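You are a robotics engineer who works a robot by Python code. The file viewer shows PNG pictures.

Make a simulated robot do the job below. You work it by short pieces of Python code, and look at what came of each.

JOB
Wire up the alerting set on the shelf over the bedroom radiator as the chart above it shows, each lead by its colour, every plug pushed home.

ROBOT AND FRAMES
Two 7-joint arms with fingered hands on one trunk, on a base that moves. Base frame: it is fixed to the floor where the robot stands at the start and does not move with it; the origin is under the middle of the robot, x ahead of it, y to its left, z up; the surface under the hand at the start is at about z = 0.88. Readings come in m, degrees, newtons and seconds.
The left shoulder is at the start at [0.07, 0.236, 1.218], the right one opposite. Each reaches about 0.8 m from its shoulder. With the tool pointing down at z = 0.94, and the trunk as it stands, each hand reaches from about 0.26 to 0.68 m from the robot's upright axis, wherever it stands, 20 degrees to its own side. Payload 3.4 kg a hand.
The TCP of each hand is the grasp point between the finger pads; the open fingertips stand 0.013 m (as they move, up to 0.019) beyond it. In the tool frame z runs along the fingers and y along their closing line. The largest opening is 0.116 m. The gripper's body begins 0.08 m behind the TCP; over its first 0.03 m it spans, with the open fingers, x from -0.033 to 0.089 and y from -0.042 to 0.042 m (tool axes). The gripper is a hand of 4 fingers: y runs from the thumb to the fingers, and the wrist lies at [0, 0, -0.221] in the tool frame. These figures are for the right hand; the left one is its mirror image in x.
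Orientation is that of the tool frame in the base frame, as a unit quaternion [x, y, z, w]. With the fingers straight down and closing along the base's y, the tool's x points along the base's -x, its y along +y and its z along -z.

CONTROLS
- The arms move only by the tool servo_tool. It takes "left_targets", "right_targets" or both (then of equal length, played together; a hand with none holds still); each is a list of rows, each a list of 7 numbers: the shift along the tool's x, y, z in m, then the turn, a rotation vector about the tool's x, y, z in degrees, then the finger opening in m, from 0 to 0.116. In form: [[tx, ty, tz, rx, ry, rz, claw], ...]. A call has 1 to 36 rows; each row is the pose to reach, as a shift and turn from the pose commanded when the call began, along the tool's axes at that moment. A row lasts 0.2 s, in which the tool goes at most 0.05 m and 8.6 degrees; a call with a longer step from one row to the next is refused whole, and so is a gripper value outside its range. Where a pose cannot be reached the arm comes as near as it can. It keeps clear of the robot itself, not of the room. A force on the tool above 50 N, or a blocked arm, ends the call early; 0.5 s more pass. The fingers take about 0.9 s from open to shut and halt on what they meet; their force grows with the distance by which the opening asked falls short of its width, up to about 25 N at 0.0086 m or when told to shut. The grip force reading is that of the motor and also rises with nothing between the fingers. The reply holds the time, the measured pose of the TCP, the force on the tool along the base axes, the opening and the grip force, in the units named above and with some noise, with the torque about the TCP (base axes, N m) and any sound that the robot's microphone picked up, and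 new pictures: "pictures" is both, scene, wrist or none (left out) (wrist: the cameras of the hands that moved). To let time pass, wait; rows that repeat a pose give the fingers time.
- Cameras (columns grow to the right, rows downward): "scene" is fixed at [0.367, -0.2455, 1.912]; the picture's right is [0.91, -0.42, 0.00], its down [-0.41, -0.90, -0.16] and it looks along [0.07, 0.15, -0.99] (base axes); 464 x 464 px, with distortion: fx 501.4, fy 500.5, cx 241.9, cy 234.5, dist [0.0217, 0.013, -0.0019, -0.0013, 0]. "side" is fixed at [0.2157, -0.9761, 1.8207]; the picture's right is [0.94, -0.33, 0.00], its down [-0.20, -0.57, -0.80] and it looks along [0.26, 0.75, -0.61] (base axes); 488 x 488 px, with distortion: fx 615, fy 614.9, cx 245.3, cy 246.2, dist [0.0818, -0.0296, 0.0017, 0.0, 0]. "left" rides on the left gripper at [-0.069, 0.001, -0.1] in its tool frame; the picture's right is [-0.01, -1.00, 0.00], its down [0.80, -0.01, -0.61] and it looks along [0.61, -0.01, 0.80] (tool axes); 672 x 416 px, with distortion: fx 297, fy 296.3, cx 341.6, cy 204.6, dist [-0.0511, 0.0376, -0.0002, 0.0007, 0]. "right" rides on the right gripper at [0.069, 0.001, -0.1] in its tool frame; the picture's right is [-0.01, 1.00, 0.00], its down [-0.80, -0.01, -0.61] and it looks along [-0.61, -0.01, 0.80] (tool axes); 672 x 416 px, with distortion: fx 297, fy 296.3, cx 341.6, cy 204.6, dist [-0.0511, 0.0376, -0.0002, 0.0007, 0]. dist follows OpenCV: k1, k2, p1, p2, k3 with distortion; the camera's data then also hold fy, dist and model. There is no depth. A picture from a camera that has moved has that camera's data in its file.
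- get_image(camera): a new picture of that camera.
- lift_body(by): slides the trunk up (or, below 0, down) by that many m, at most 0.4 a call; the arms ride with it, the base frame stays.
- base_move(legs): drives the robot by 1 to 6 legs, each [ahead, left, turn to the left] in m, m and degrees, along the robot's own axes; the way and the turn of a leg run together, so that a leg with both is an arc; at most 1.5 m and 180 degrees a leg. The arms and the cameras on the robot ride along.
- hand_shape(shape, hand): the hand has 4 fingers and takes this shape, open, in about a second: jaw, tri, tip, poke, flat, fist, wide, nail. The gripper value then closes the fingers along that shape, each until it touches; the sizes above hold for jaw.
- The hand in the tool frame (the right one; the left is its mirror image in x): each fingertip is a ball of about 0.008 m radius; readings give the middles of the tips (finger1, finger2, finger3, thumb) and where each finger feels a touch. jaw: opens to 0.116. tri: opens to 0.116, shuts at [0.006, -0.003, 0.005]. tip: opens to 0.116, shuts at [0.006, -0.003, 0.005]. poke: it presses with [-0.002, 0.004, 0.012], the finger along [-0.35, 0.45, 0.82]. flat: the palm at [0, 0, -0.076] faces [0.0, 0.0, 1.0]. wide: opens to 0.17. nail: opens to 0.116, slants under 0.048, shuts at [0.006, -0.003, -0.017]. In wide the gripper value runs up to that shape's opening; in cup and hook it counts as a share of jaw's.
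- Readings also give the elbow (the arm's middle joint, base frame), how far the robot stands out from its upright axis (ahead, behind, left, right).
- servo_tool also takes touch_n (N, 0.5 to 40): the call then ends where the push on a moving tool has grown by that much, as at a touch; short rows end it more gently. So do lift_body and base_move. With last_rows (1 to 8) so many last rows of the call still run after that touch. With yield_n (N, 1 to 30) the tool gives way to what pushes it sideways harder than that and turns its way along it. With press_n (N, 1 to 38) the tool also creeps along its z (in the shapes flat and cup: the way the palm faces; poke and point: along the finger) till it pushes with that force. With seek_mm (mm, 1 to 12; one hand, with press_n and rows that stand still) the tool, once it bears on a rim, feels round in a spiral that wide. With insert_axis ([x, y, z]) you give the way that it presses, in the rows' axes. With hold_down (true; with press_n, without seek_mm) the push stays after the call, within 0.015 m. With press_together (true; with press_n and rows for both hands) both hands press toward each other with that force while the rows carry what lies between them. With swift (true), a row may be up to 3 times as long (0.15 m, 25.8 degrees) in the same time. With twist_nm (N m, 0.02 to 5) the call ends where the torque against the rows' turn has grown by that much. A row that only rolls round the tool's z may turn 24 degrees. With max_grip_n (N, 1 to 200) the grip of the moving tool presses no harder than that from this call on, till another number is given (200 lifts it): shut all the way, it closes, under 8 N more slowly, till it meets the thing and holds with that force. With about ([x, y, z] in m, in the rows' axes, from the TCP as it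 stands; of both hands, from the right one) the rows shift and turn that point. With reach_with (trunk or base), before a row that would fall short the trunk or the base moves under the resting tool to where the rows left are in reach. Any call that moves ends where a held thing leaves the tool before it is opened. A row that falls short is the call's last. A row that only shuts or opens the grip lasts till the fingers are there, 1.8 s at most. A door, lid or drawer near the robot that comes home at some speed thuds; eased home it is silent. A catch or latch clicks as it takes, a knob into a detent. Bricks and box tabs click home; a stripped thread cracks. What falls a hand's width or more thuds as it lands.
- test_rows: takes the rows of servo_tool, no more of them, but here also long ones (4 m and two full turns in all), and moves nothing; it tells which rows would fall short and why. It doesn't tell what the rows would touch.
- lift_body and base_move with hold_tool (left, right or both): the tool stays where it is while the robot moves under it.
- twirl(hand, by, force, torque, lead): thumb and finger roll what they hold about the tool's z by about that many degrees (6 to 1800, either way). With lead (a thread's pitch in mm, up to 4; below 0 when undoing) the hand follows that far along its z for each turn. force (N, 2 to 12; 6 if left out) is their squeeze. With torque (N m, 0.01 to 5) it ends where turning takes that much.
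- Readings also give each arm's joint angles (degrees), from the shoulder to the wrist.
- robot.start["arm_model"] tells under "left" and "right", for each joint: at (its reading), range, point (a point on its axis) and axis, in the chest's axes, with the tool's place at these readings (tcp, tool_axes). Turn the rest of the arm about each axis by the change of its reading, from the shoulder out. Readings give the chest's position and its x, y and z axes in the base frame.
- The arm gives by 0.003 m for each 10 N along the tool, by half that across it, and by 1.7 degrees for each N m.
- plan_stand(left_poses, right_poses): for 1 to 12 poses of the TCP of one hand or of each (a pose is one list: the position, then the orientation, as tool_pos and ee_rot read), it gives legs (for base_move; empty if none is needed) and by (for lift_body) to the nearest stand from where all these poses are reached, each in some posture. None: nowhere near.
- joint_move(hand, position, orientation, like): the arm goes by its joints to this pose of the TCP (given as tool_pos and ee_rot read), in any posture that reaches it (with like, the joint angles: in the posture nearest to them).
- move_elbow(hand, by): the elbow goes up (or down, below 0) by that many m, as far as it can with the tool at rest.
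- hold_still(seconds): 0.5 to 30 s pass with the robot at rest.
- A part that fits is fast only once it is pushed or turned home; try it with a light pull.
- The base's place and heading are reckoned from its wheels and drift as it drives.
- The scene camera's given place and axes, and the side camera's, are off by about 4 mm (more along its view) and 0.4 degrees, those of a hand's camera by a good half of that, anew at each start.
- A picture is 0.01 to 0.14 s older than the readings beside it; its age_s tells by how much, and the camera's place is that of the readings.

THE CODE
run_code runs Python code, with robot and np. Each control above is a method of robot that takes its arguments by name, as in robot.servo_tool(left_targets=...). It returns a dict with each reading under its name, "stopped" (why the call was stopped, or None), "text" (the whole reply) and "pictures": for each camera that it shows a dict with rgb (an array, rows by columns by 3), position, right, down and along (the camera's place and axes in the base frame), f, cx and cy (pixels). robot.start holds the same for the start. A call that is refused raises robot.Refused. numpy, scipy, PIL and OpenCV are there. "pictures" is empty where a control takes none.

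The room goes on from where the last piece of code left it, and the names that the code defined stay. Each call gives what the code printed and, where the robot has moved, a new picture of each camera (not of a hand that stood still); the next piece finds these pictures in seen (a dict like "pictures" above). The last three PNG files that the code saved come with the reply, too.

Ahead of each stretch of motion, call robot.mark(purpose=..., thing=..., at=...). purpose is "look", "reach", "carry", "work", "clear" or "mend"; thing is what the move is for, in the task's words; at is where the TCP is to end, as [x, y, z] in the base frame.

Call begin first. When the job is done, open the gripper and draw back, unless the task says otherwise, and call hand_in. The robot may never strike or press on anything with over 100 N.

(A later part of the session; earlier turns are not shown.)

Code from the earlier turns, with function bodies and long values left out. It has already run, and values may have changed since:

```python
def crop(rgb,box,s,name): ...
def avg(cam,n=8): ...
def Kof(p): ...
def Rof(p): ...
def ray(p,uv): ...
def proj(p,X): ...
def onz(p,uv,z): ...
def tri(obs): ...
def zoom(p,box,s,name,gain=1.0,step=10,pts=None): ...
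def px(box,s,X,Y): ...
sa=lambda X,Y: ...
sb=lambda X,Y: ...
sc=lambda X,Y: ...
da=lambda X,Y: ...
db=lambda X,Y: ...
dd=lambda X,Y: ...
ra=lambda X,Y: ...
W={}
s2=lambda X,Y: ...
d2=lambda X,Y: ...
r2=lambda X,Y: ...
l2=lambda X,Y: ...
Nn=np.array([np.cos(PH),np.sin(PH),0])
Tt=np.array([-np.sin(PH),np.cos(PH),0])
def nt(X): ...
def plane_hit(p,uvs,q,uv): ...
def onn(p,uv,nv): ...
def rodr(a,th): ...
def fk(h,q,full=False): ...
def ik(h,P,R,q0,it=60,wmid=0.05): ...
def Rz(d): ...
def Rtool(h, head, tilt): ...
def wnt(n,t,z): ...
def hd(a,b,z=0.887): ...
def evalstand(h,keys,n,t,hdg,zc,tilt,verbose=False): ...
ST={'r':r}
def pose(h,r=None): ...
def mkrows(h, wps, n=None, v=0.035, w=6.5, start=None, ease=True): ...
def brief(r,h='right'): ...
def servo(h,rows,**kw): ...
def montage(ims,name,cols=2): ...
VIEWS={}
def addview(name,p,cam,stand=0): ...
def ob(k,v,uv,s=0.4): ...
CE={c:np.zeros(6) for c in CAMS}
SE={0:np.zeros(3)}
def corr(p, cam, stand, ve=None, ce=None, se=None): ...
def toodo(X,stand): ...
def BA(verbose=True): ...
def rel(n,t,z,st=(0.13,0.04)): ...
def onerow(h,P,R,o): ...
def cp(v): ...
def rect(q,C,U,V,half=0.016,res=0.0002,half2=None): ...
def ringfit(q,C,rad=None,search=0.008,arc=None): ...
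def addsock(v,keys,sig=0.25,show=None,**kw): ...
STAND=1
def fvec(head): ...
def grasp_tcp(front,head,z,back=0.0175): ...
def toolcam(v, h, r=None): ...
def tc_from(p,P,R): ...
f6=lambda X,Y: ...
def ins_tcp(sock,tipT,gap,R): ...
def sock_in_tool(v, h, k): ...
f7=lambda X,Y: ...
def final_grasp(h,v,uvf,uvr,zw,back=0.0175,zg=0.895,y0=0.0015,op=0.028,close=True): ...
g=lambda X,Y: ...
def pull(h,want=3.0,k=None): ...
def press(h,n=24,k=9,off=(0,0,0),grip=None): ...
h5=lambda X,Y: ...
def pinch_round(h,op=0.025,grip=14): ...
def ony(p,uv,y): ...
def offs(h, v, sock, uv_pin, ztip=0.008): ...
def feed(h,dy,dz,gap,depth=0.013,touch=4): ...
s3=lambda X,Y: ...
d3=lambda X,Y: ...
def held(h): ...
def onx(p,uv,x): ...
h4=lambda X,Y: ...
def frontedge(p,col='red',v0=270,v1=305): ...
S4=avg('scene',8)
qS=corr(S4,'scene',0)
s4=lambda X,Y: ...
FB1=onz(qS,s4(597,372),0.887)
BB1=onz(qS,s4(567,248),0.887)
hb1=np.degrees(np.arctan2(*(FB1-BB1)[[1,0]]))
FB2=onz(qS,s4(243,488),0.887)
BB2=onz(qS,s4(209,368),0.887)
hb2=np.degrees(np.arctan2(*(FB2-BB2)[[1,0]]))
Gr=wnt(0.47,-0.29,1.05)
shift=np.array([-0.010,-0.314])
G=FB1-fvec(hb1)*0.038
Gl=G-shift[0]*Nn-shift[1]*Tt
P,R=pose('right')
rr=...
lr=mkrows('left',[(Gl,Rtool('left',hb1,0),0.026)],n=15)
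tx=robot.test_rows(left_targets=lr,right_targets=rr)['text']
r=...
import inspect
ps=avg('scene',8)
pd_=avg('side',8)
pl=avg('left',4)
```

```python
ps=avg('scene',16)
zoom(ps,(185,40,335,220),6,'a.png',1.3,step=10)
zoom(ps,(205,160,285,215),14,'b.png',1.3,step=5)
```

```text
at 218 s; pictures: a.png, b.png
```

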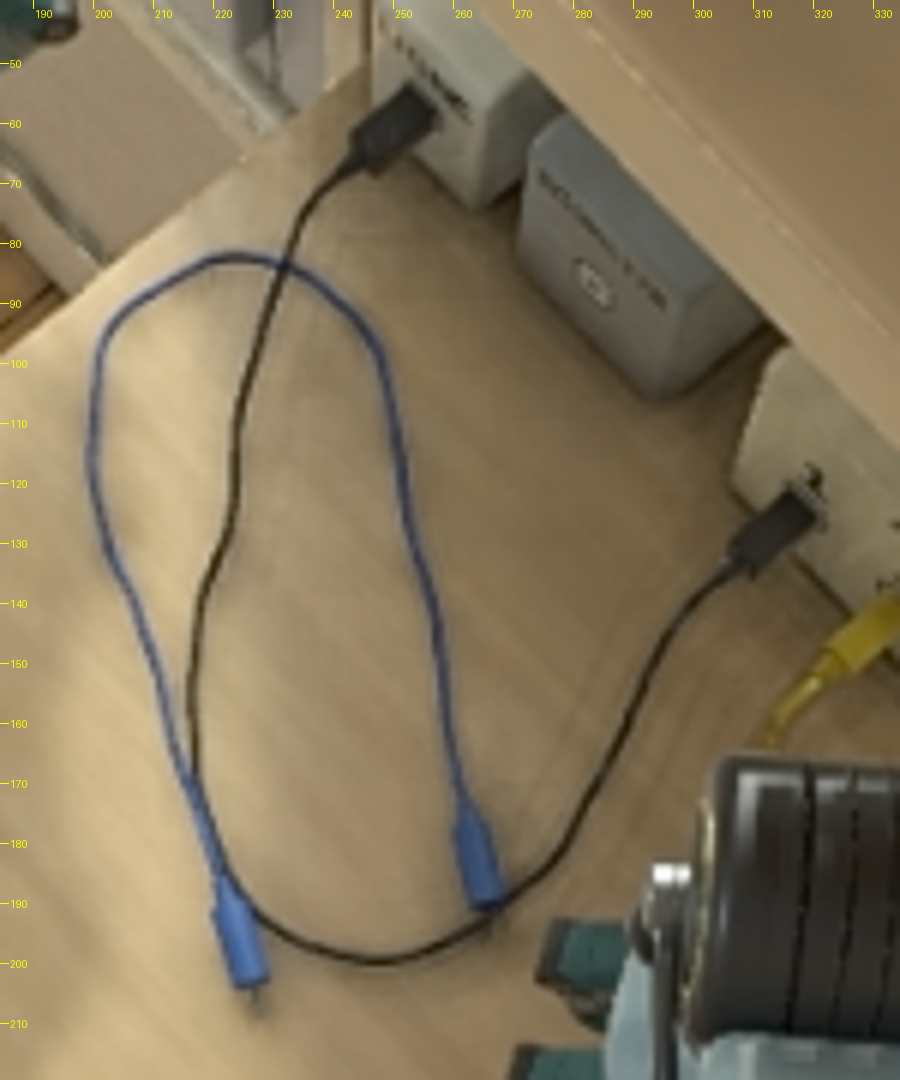

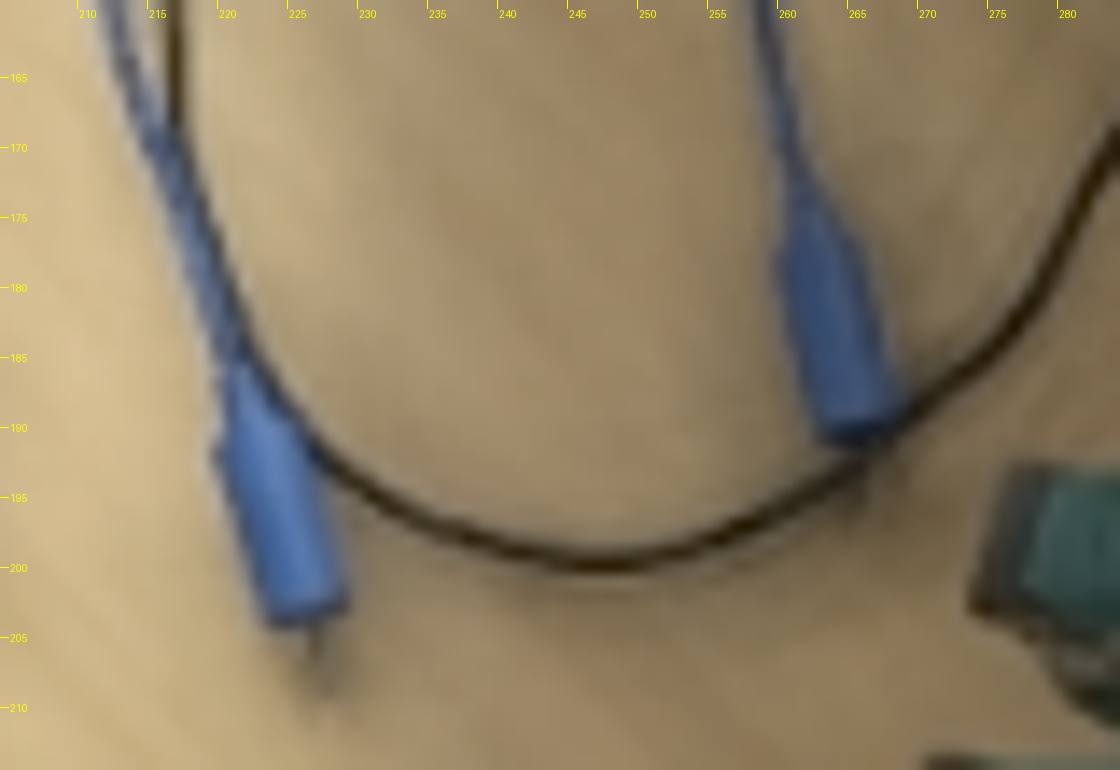

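```python
Pg=wnt(0.508,-0.140,0.955)
robot.mark(purpose="reach",thing="blue lead's first plug",at=[float(x) for x in Pg])
r=robot.base_move(legs=[[-0.010,-0.314,0]])
ST['r']=r
print(r['text'])
SE[2]=SE[1].copy();STAND=2
pl=avg('left',6);pr=avg('right',6)
addview('L2a',pl,'left',2);addview('R2a',pr,'right',2)
zoom(pl,(0,0,672,416),2,'a.png',1.2,step=50)
zoom(pr,(0,0,672,416),2,'b.png',1.2,step=50)
print(nt(pose('left')[0]),nt(pose('right')[0]))
```

```text
time_s: 220.4
left_tool_pos: [0.5256, 0.0175, 0.9558]
left_ee_rot: [-0.631, 0.776, -0.002, 0.002]
left_contact_force: [0.9, 0.8, -0.4]
left_torque: [-0.01, 0.0, 0.02]
left_opening: 0.0262
left_grip_force: 0.0
left_shape: nail
left_fingertips: [[-0.0198, 0.0205, -0.0181], [0.0187, 0.0205, -0.0185], [0.0191, -0.0209, -0.0186], [-0.0185, -0.0212, -0.0169]]
left_joint angles: [89.5, 48.0, -98.4, 122.0, -95.3, 82.5, 45.9]
left_elbow: [0.3372, 0.2538, 1.2172]
right_tool_pos: [0.6138, -0.4417, 1.0514]
right_ee_rot: [-0.419, 0.908, -0.006, -0.001]
right_contact_force: [-0.4, -0.1, -0.3]
right_torque: [0.02, -0.02, 0.04]
right_opening: 0.07
right_grip_force: 0.0
right_shape: nail
right_fingertips: [[0.0185, 0.0436, 0.0031], [-0.0189, 0.0432, 0.0033], [-0.0192, -0.0429, 0.0034], [0.0188, -0.0431, 0.0031]]
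right_joint angles: [55.7, 90.0, -45.3, 133.1, -83.4, 97.8, 100.7]
right_elbow: [0.4383, -0.6848, 1.2282]
trunk travel left (down, up): [-0.73, 0.21]
robot x, y, heading: [0.1962, -0.2279, 16.8]
stands out: [0.464, 0.263, 0.486, 0.573]
chest position: [0.198, -0.2261, 1.223]
chest axes: [[0.9572, 0.2893, -0.0022], [-0.2893, 0.9572, -0.0012], [0.0017, 0.0017, 1.0]]
[ 0.5082 -0.1352  0.9558] [ 0.4599 -0.6003  1.0514]
at 220 s; pictures: scene, right, left, side, a.png, b.png
```

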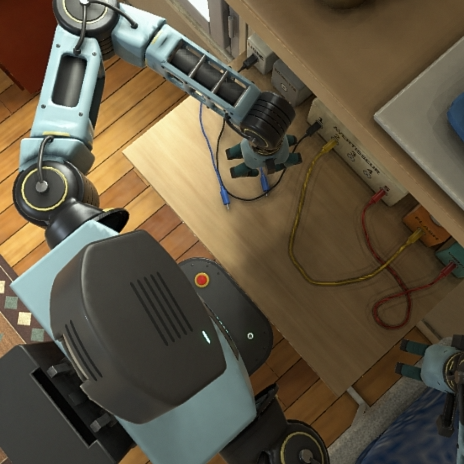

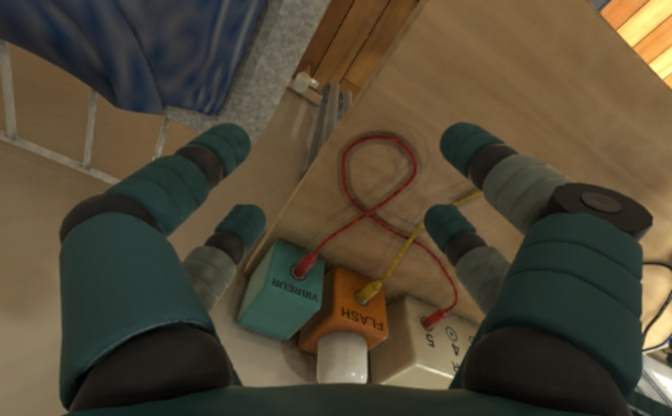

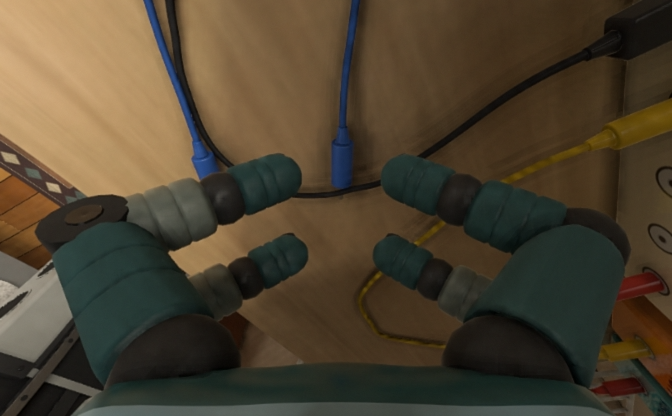

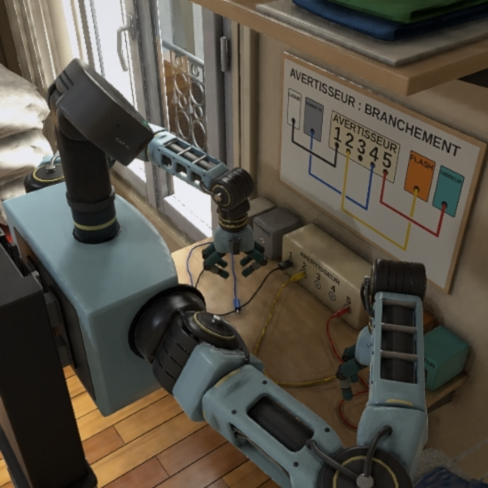

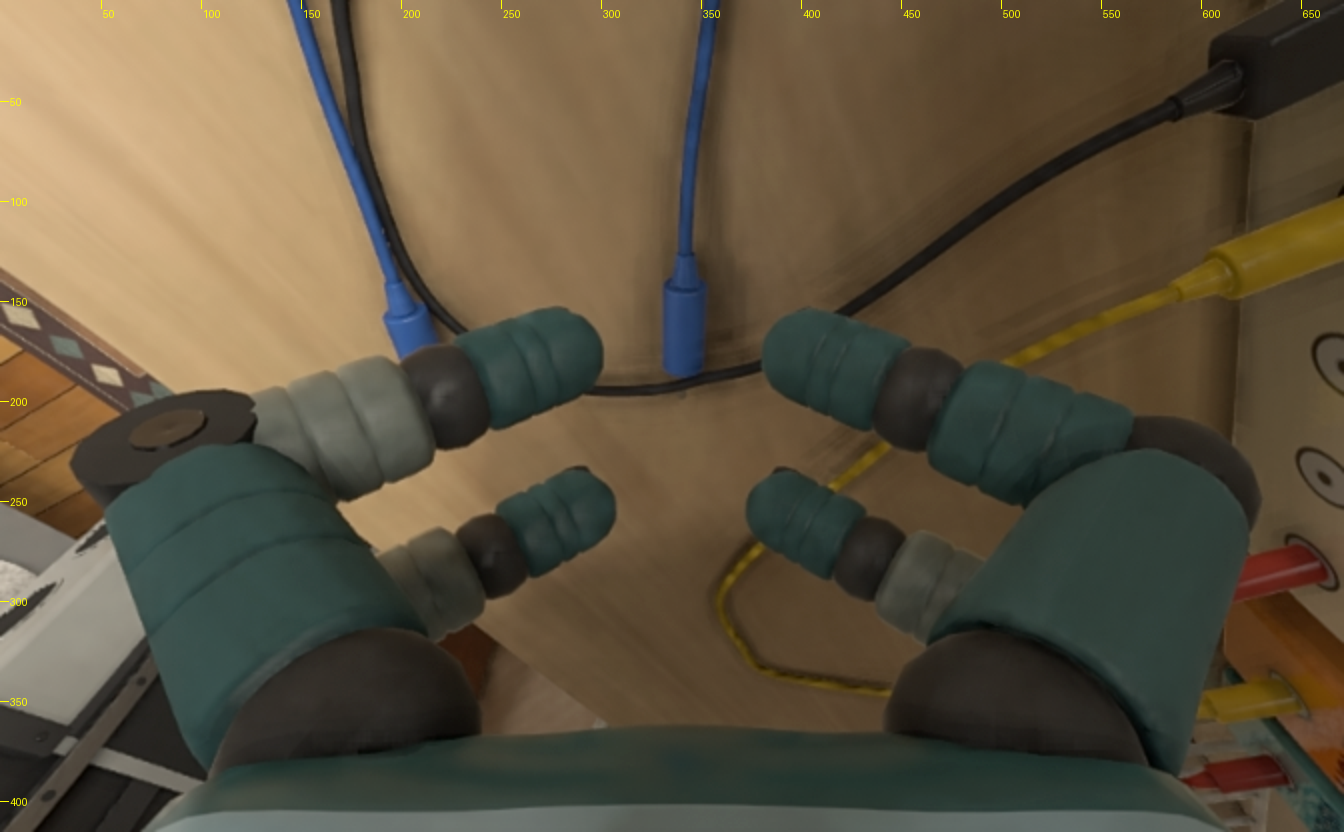

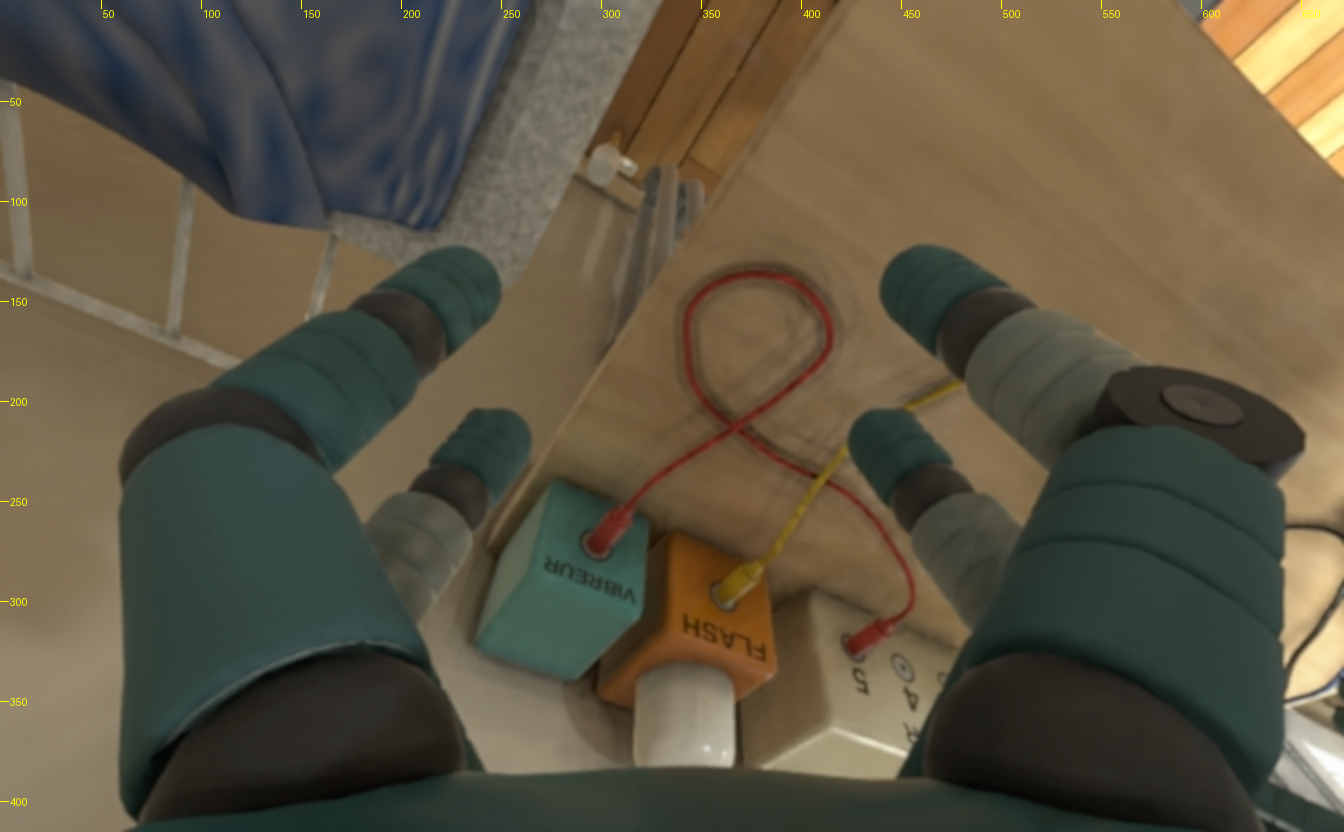

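```python
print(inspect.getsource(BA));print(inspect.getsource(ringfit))
pl=avg('left',16);addview('L2a',pl,'left',2)
for v in ['L2a','R2a']:
    q=cp(v)
    print(v,{k:proj(q,W[k]).round(1) for k in W})
zoom(pl,(290,110,400,220),9,'a.png',1.5,step=10)
zoom(pl,(600,130,672,320),5,'b.png',1.5,step=10,pts=[proj(cp('L2a'),W[k]) for k in ['3','4','5']])
zoom(pl,(150,60,280,200),7,'c.png',1.5,step=10)
```

```text
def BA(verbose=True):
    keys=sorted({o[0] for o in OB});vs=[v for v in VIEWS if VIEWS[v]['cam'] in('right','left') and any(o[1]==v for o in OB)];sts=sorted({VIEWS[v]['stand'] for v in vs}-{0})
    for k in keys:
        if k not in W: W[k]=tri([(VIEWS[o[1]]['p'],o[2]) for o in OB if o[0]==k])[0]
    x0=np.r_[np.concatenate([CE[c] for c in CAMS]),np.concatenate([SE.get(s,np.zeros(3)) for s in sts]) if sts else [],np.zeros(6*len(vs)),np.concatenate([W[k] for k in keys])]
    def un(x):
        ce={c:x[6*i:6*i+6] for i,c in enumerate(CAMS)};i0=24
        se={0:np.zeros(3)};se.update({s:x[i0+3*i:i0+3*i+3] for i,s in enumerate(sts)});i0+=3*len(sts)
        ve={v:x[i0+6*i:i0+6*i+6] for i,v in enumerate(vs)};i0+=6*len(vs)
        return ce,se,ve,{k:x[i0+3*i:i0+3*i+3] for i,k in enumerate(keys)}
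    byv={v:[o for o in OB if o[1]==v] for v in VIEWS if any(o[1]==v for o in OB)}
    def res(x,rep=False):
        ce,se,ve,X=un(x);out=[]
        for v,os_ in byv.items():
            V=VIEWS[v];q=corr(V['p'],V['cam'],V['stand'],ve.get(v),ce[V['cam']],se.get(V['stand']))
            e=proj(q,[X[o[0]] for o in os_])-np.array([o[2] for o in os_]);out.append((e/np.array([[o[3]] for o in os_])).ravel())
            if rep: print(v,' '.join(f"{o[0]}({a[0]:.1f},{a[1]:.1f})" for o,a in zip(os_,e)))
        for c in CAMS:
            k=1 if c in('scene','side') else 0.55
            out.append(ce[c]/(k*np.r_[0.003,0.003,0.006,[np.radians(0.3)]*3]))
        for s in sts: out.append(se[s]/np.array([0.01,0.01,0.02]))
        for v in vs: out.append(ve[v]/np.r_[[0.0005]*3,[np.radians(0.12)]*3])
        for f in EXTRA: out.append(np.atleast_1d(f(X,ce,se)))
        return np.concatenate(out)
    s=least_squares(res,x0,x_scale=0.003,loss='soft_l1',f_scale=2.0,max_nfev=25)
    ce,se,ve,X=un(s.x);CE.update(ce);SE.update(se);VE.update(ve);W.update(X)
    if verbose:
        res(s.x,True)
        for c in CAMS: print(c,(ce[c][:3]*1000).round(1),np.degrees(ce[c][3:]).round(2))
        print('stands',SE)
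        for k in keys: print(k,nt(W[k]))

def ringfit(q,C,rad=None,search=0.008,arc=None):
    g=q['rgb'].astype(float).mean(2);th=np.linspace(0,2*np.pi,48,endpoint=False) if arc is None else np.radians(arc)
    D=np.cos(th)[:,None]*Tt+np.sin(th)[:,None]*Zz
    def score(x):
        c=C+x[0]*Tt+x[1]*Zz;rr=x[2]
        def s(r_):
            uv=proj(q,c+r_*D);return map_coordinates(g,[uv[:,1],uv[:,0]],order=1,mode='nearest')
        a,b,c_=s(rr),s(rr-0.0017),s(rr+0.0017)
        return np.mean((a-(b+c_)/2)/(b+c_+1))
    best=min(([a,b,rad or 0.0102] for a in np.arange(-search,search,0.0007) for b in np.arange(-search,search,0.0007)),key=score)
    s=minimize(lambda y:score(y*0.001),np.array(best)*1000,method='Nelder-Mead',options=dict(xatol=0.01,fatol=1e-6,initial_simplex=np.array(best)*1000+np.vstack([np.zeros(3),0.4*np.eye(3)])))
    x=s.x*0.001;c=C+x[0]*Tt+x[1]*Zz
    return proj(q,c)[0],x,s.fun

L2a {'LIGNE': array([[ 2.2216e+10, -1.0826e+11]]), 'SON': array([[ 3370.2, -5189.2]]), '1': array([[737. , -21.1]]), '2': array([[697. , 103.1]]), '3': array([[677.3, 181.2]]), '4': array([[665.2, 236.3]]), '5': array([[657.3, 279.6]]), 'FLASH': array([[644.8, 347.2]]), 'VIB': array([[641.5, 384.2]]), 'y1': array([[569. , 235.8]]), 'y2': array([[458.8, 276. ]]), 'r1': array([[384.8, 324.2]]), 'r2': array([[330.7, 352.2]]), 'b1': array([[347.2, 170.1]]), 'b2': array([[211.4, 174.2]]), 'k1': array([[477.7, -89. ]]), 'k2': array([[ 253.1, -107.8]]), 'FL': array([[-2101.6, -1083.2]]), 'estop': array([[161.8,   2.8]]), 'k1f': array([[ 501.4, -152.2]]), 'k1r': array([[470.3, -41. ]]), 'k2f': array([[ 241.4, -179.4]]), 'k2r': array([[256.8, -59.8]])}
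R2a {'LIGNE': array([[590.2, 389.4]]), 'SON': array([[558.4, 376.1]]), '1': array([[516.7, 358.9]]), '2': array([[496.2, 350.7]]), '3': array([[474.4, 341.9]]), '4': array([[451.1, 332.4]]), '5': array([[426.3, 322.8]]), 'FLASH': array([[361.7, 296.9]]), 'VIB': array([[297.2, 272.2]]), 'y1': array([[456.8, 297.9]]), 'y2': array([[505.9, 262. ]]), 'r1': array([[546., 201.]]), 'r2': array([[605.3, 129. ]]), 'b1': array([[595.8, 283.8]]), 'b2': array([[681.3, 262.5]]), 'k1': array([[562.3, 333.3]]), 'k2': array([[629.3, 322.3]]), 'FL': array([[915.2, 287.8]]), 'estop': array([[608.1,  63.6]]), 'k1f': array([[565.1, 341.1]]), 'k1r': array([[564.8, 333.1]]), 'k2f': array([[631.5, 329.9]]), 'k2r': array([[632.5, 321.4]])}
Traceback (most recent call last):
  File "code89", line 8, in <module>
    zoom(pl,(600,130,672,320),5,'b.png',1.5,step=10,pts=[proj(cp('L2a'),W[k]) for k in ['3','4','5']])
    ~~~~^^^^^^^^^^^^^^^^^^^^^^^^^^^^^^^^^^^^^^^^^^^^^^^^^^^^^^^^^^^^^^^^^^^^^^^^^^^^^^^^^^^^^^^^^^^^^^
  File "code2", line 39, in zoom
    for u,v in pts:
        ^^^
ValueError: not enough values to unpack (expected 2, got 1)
at 220 s; pictures: a.png
```

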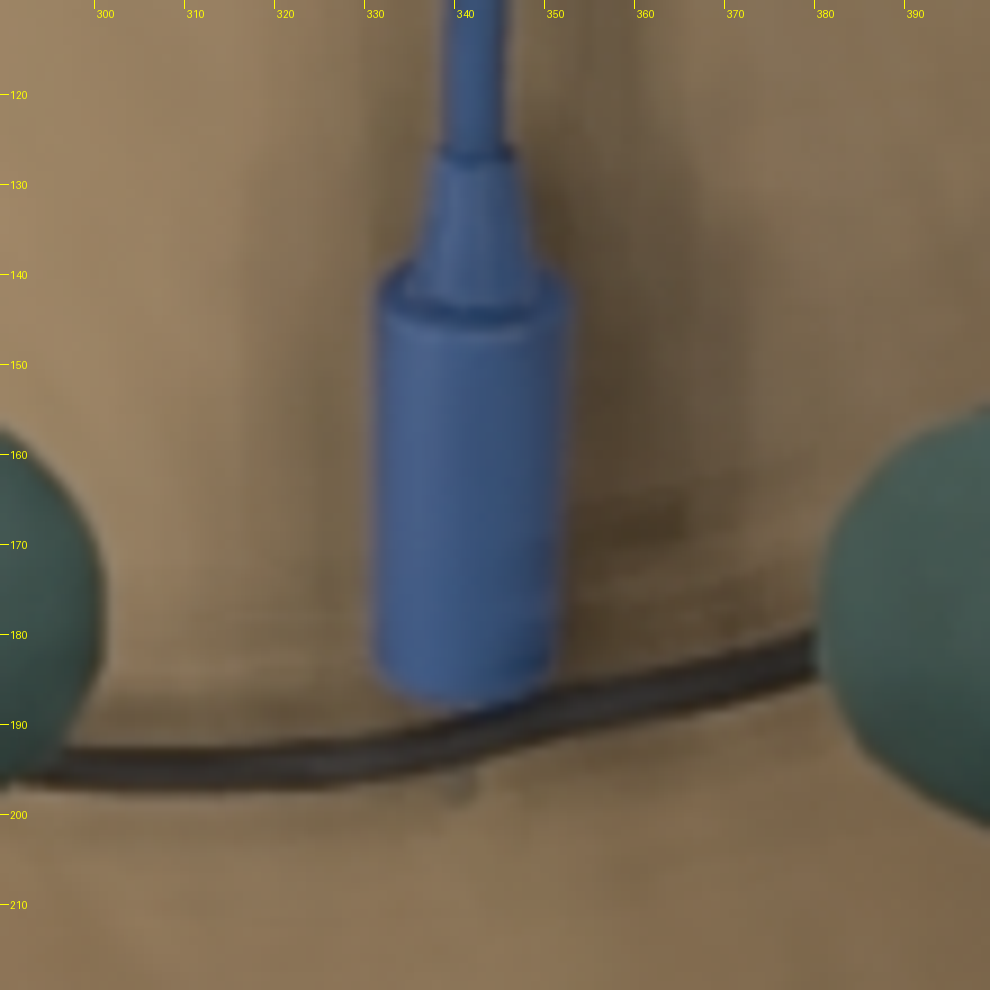

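```python
ims=addsock('R2a',['4'],search=0.006)
ims+=addsock('R2a',['5','FLASH','VIB'],search=0.005,sig=0.5,arc=np.linspace(10,170,24))
ims+=addsock('L2a',['4'],search=0.006,sig=0.5)
montage(ims,'a.png',3)
zoom(pl,(600,130,672,320),5,'b.png',1.5,step=10,pts=[proj(cp('L2a'),W[k])[0] for k in ['3','4','5']])
zoom(pl,(150,60,280,200),7,'c.png',1.5,step=10)
```

```text
R2a 4 [450.93 333.43] [-0.97  1.85  9.54] -0.055
R2a 5 [426.11 323.59] [-0.83  1.43  9.33] -0.06
R2a FLASH [361.17 298.09] [-0.94  2.13  9.47] -0.078
R2a VIB [297.65 272.41] [0.56 0.1  9.84] -0.108
L2a 4 [662.25 238.47] [-3.84 -1.48  9.96] -0.198
at 220 s; pictures: a.png, b.png, c.png
```

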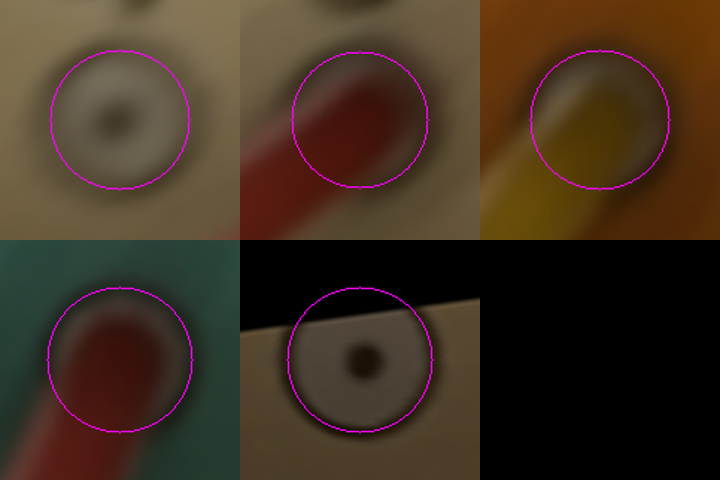

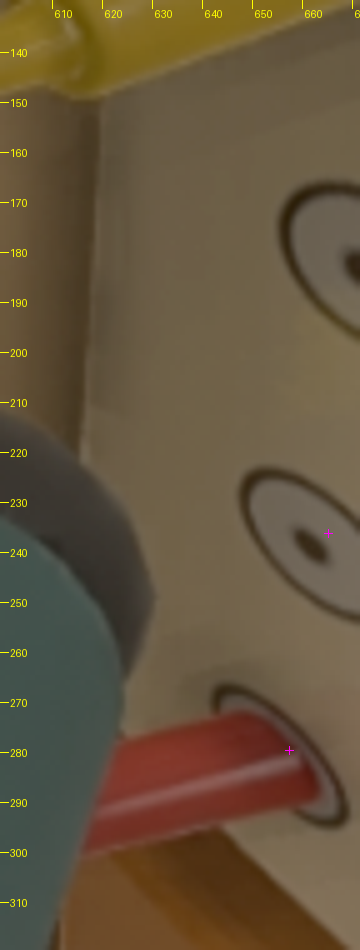

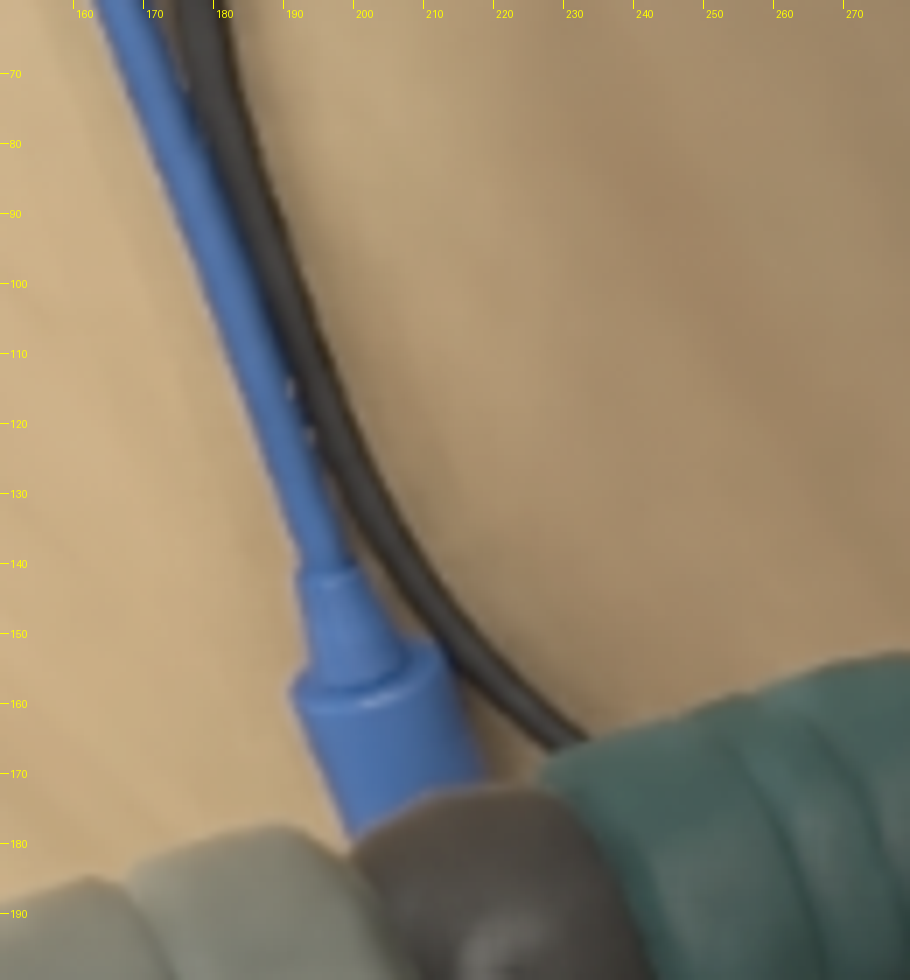

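```python
ob('4','L2a',np.array([661.6,238.9]),0.5) if False else None
BA(False)
print(SE,CE['left'],{k:nt(W[k]).round(4) for k in ['SON','3','4','5']})
r=robot.get_image(camera='left');print(r['text'][:100])
qt=toolcam('L2a','left')
tips=np.array(ST['r']['left_fingertips'])
uv=proj(qt,tips);print(uv)
im=zoom(pl,(250,130,430,300),6,None,1.6,step=10,pts=uv)
from PIL import ImageDraw
d=ImageDraw.Draw(im)
for t in tips:
    c=qt['position'];v=t-c;D=np.linalg.norm(v);v/=D
    e1=np.cross(v,[1,0,0]);e1/=np.linalg.norm(e1);e2=np.cross(v,e1)
    pts=proj(qt,[t+0.008*(np.cos(a)*e1+np.sin(a)*e2) for a in np.linspace(0,2*np.pi,60)])
    d.line([((u-250+.5)*6,(w-130+.5)*6) for u,w in pts],fill=(255,0,255))
im.save('a.png')
P,R=pose('left')
for zw in [0.8937,0.893]:
    zt=P[2]-zw
    F=onz(qt,(340.7,188.5),zt);B=onz(qt,(341.8,145.3),zt);print(F,B,np.linalg.norm(F-B))
print('width',onz(qt,(330.8,165),P[2]-0.887)-onz(qt,(352.2,165),P[2]-0.887))
print('pin end',onz(qt,(340.2,197.5),P[2]-0.887))
```

```text
{0: array([0., 0., 0.]), 1: array([-0.0001, -0.0014,  0.0011]), 2: array([ 0.0007, -0.0016, -0.001 ])} [ 0.0006 -0.0006 -0.0034 -0.0002  0.0002 -0.0012] {'SON': array([ 0.6606, -0.037 ,  0.9222]), '3': array([ 0.6614, -0.2416,  0.9214]), '4': array([ 0.6615, -0.2896,  0.9213]), '5': array([ 0.6612, -0.3378,  0.922 ])}
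taken
[[274.4636 175.4821]
 [286.2566 257.0402]
 [388.2918 258.7903]
 [400.697  178.1538]]
[ 0.0397 -0.0016  0.0621] [ 0.0083 -0.0019  0.0621] 0.03140246597152605
[ 0.0402 -0.0016  0.0628] [ 0.0087 -0.0019  0.0628] 0.031537345080462485
width [0.0002 0.014  0.    ]
pin end [ 0.052  -0.0013  0.0688]
at 220 s; pictures: a.png
```

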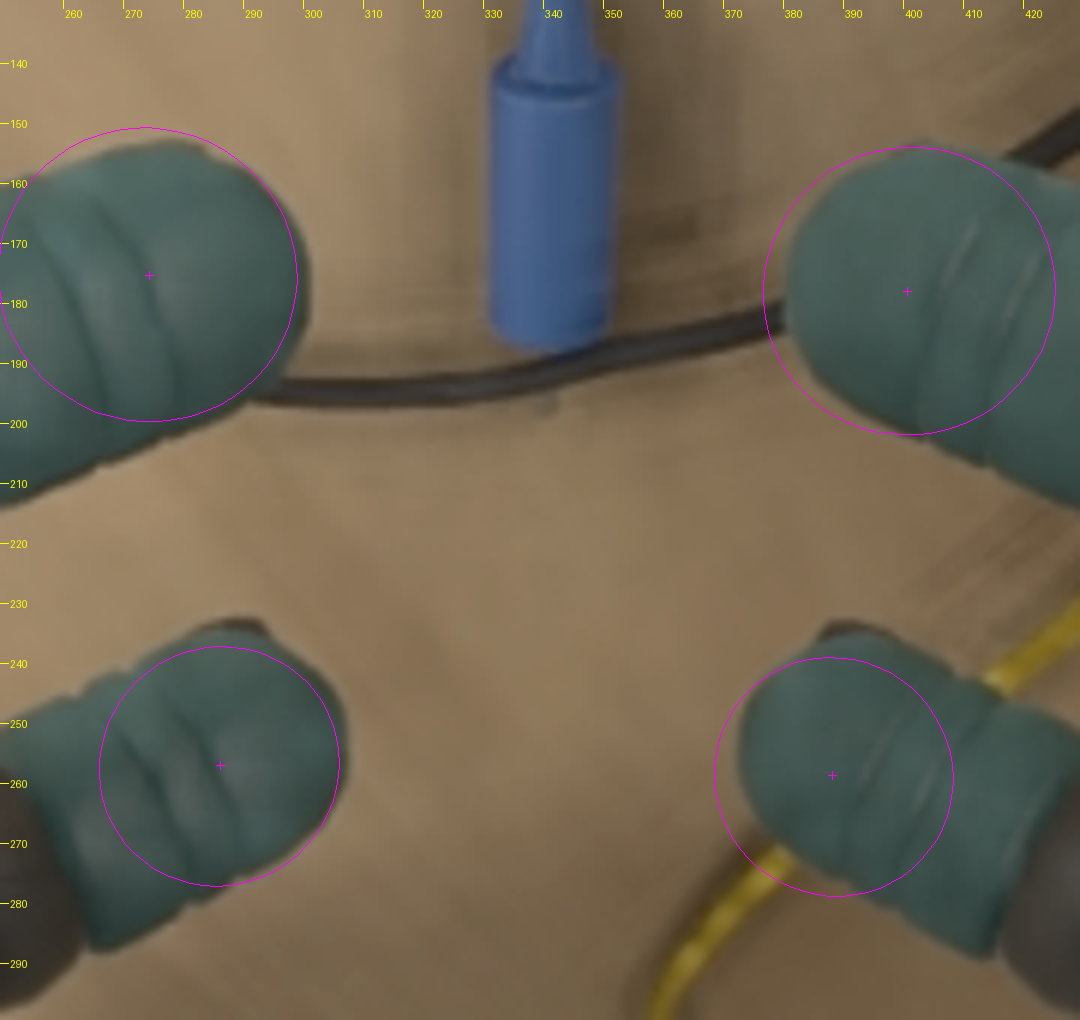

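```python
h='left';ST['left_open']=0.026
rows=final_grasp(h,'L2a',(340.7,188.5),(341.8,145.3),0.894,zg=0.8735,op=0.025,close=False,back=0.019,y0=-0.0013)
end=np.array(rows[-1][:6])
rows=[[*map(float,end*np.array([a,a,b,1,1,a])),0.025] for a,b in [(0.3,0.1),(0.7,0.33),(1,0.6),(1,0.8),(1,0.93),(1,0.985),(1,1)]]
P,R=pose(h);Pe=P+R@end[:3];print(nt(Pe))
robot.mark(purpose="reach",thing="blue lead's first plug",at=[float(x) for x in Pe])
r=servo(h,rows)
pl=avg('left',6);addview('L2b',pl,'left',2)
zoom(pl,(250,150,430,320),6,'a.png',1.6,step=10)
```

```text
front [ 0.0395 -0.0016  0.0618] rear [ 0.0082 -0.0019  0.0618] len 0.03134466063912472 yaw 0.6184210556761485 shift [ 0.0015 -0.0007] 0.08229999999999993
[ 0.5085 -0.137   0.8735]
t 222.1 stopped None | nt [ 0.5086 -0.1399  0.8728] head -102.3 tilt -0.1 roll -0.2 F(nt) [ 0.3 -0.5  0.9] T [-0.02, -0.05, 0.04] open 0.0261 grip 0.1
   tips [[-0.0198, 0.0205, -0.0181], [0.0187, 0.0205, -0.0185], [0.0191, -0.0209, -0.0186], [-0.0185, -0.0212, -0.0169]] q [80.6, 44.8, -104.0, 116.5, -106.0, 74.7, 45.6] elbow [0.4  0.13 1.18]
   > left joints allow a turn about the tool's z of: [220.0, -130.0]
at 223 s; pictures: scene, left, side, a.png
```

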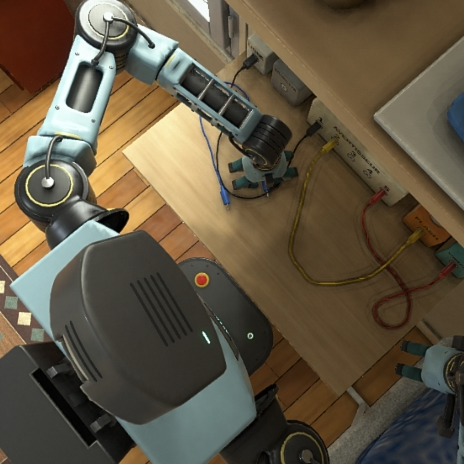

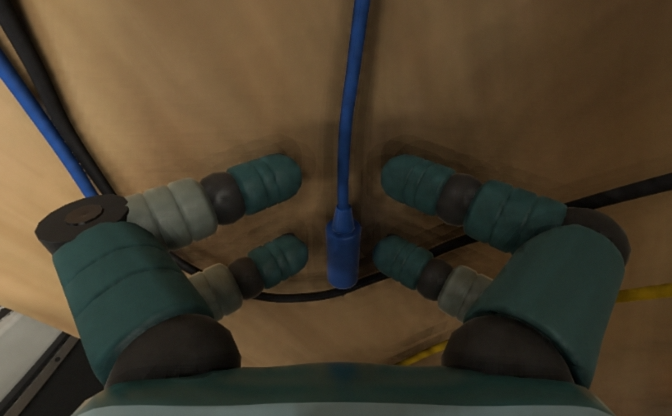

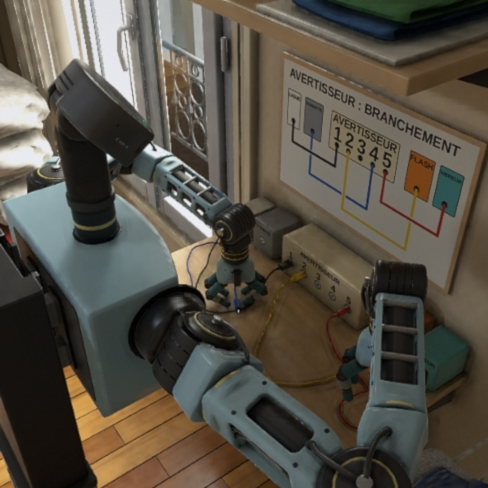

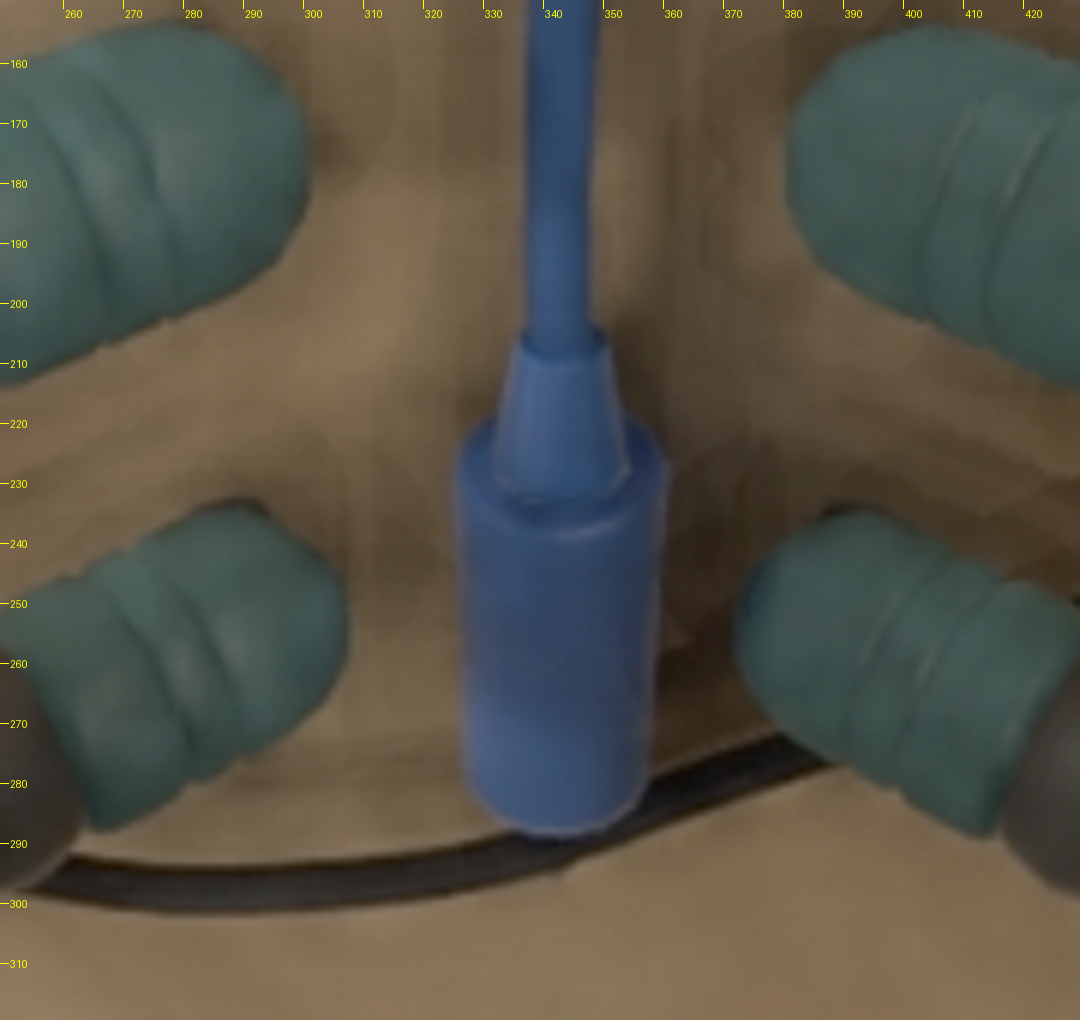

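```python
P,R=pose(h);qt=toolcam('L2b',h)
zt=P[2]-0.894
F=onz(qt,(342,289),zt);B=onz(qt,(343,239),zt);print(F,B,np.linalg.norm(F-B))
print('width',onz(qt,(326,250),P[2]-0.887),onz(qt,(359.7,250),P[2]-0.887))
r=robot.get_image(camera='left');print(r.keys())
print(nt(pl['position']),nt(VIEWS['L2a']['p']['position']))
```

```text
[ 0.0357 -0.0023 -0.0212] [ 0.0056 -0.0023 -0.0212] 0.030064711450178742
width [ 0.0188  0.0046 -0.0142] [ 0.0187 -0.0095 -0.0142]
dict_keys(['stopped', 'text', 'taken', 'pictures'])
[ 0.5405 -0.0794  0.9716] [ 0.5397 -0.077   1.0541]
at 223 s; pictures: none, as the robot has not moved
```

```python
s=[-0.002,-0.001,0,0,0,0]
robot.mark(purpose="reach",thing="blue lead's first plug",at=[float(x) for x in P+R@np.array([-0.002,-0.001,0.001])])
r=servo(h,[s+[0.025]]*3+[s+[0.0]]*5,press_n=4,max_grip_n=8)
print(held(h))
pl=avg('left',2);addview('L2c',pl,'left',2)
zoom(pl,(250,150,430,320),6,'a.png',1.6,step=10)
```

```text
t 224.9 stopped None | nt [ 0.5112 -0.1377  0.8722] head -102.3 tilt -0.4 roll -0.3 F(nt) [0.5 0.4 5.1] T [0.08, -0.01, -0.05] open 0.0012 grip 8.1
   tips [[-0.0189, 0.0088, -0.0166], [0.0188, 0.0149, -0.0164], [0.0192, -0.0134, -0.0172], [-0.0185, -0.0062, -0.0167]] q [80.6, 44.8, -104.0, 116.0, -106.0, 74.6, 45.2] elbow [0.4  0.13 1.18]
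   > left_mean force: [0.19, -0.23, 4.42]
   > left_touch: [[-0.0168, 0.0044, -0.0103], [0.0196, 0.008, -0.016], [0.0184, -0.0072, -0.0167], [-0.0173, -0.0016, -0.0083]]
   > right_mean force: [0.03, -0.05, 0.05]
   > left joints allow a turn about the tool's z of: [220.0, -130.0]
True
at 225 s; pictures: scene, left, side, a.png
```

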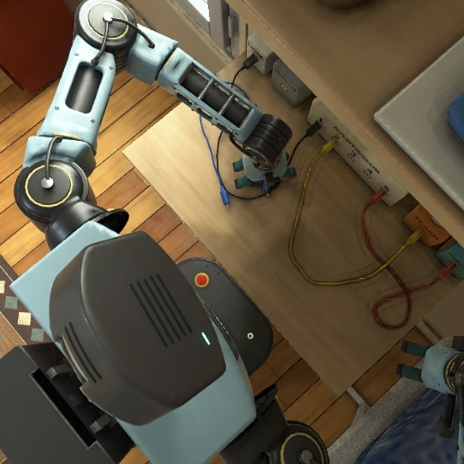

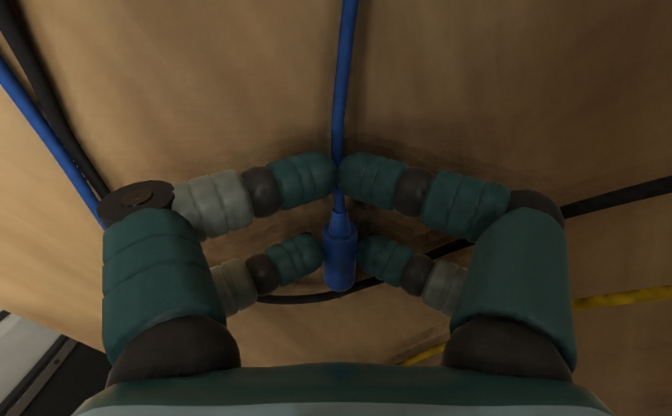

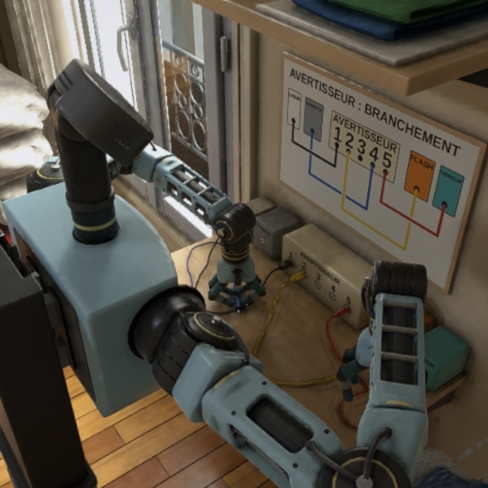

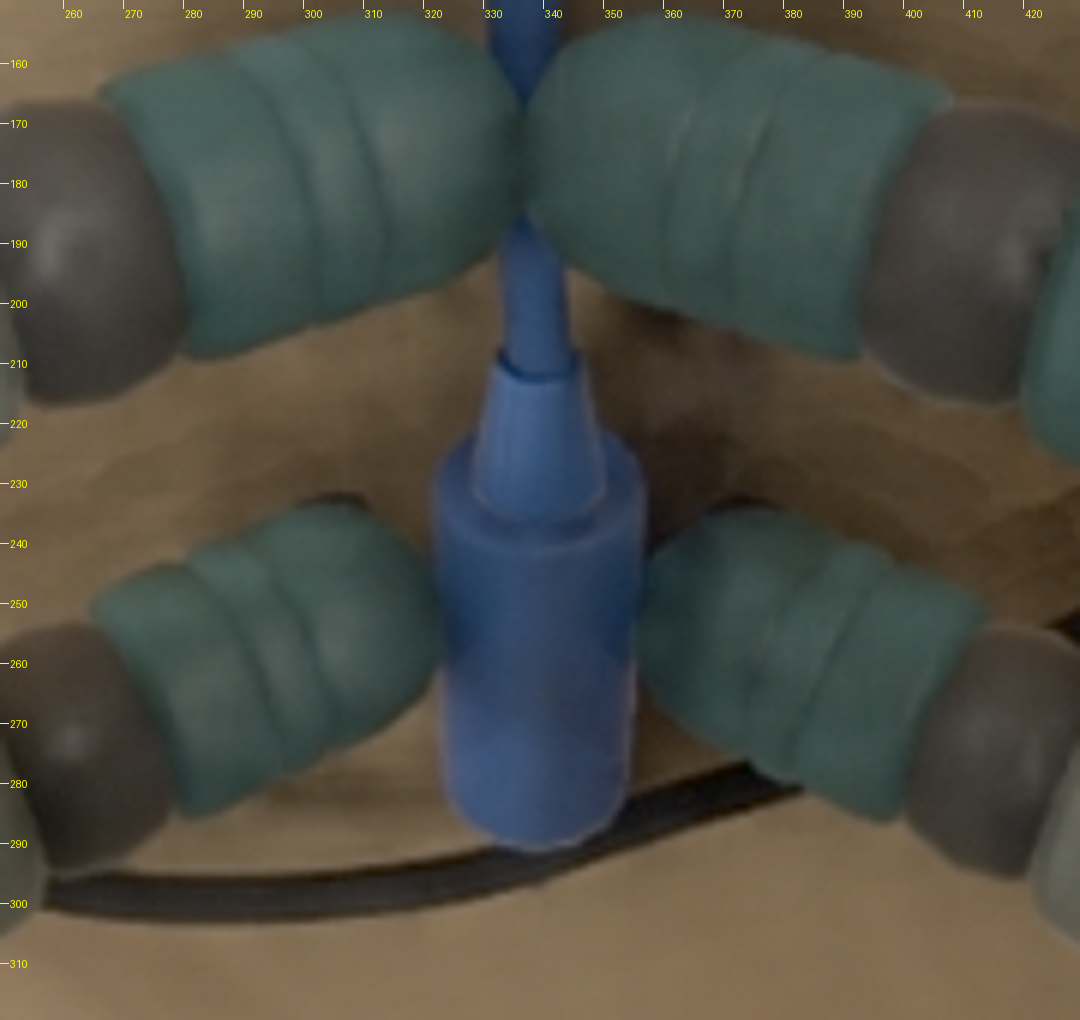

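```python
P,R=pose(h)
Rg=Rtool(h,16.8,0);Pg=ins_tcp('SON',[0.051,-0.0005,-0.0155],0.010,Rg);print(nt(Pg))
robot.mark(purpose="carry",thing="blue lead's first plug to SONNETTE",at=[float(x) for x in Pg])
rows=[[x,0,z,0,0,0,0.0] for x,z in [(-0.001,-0.002),(-0.006,-0.0035),(-0.013,-0.005),(-0.021,-0.008),(-0.028,-0.016),(-0.033,-0.028)]]
r=servo(h,rows)
print(held(h))
pl=avg('left',2);addview('L2d',pl,'left',2)
zoom(pl,(250,150,430,320),6,'a.png',1.6,step=10)
```

```text
[ 0.5992 -0.0357  0.9067]
t 226.6 stopped None | nt [ 0.5261 -0.1104  0.8968] head -102.3 tilt -0.1 roll -0.2 F(nt) [ 0.6  0.6 -0.1] T [0.0, 0.02, -0.02] open 0.0012 grip 8.1
   tips [[-0.0194, 0.0081, -0.0176], [0.0186, 0.0135, -0.0183], [0.019, -0.0122, -0.0188], [-0.0185, -0.0062, -0.0167]] q [83.3, 50.2, -101.8, 116.4, -102.0, 76.6, 39.0] elbow [0.39 0.15 1.19]
   > left_touch: [-, [0.0193, 0.0071, -0.017], [0.019, -0.0062, -0.0177], -]
   > left joints allow a turn about the tool's z of: [210.0, -130.0]
True
at 227 s; pictures: scene, left, side, a.png
```

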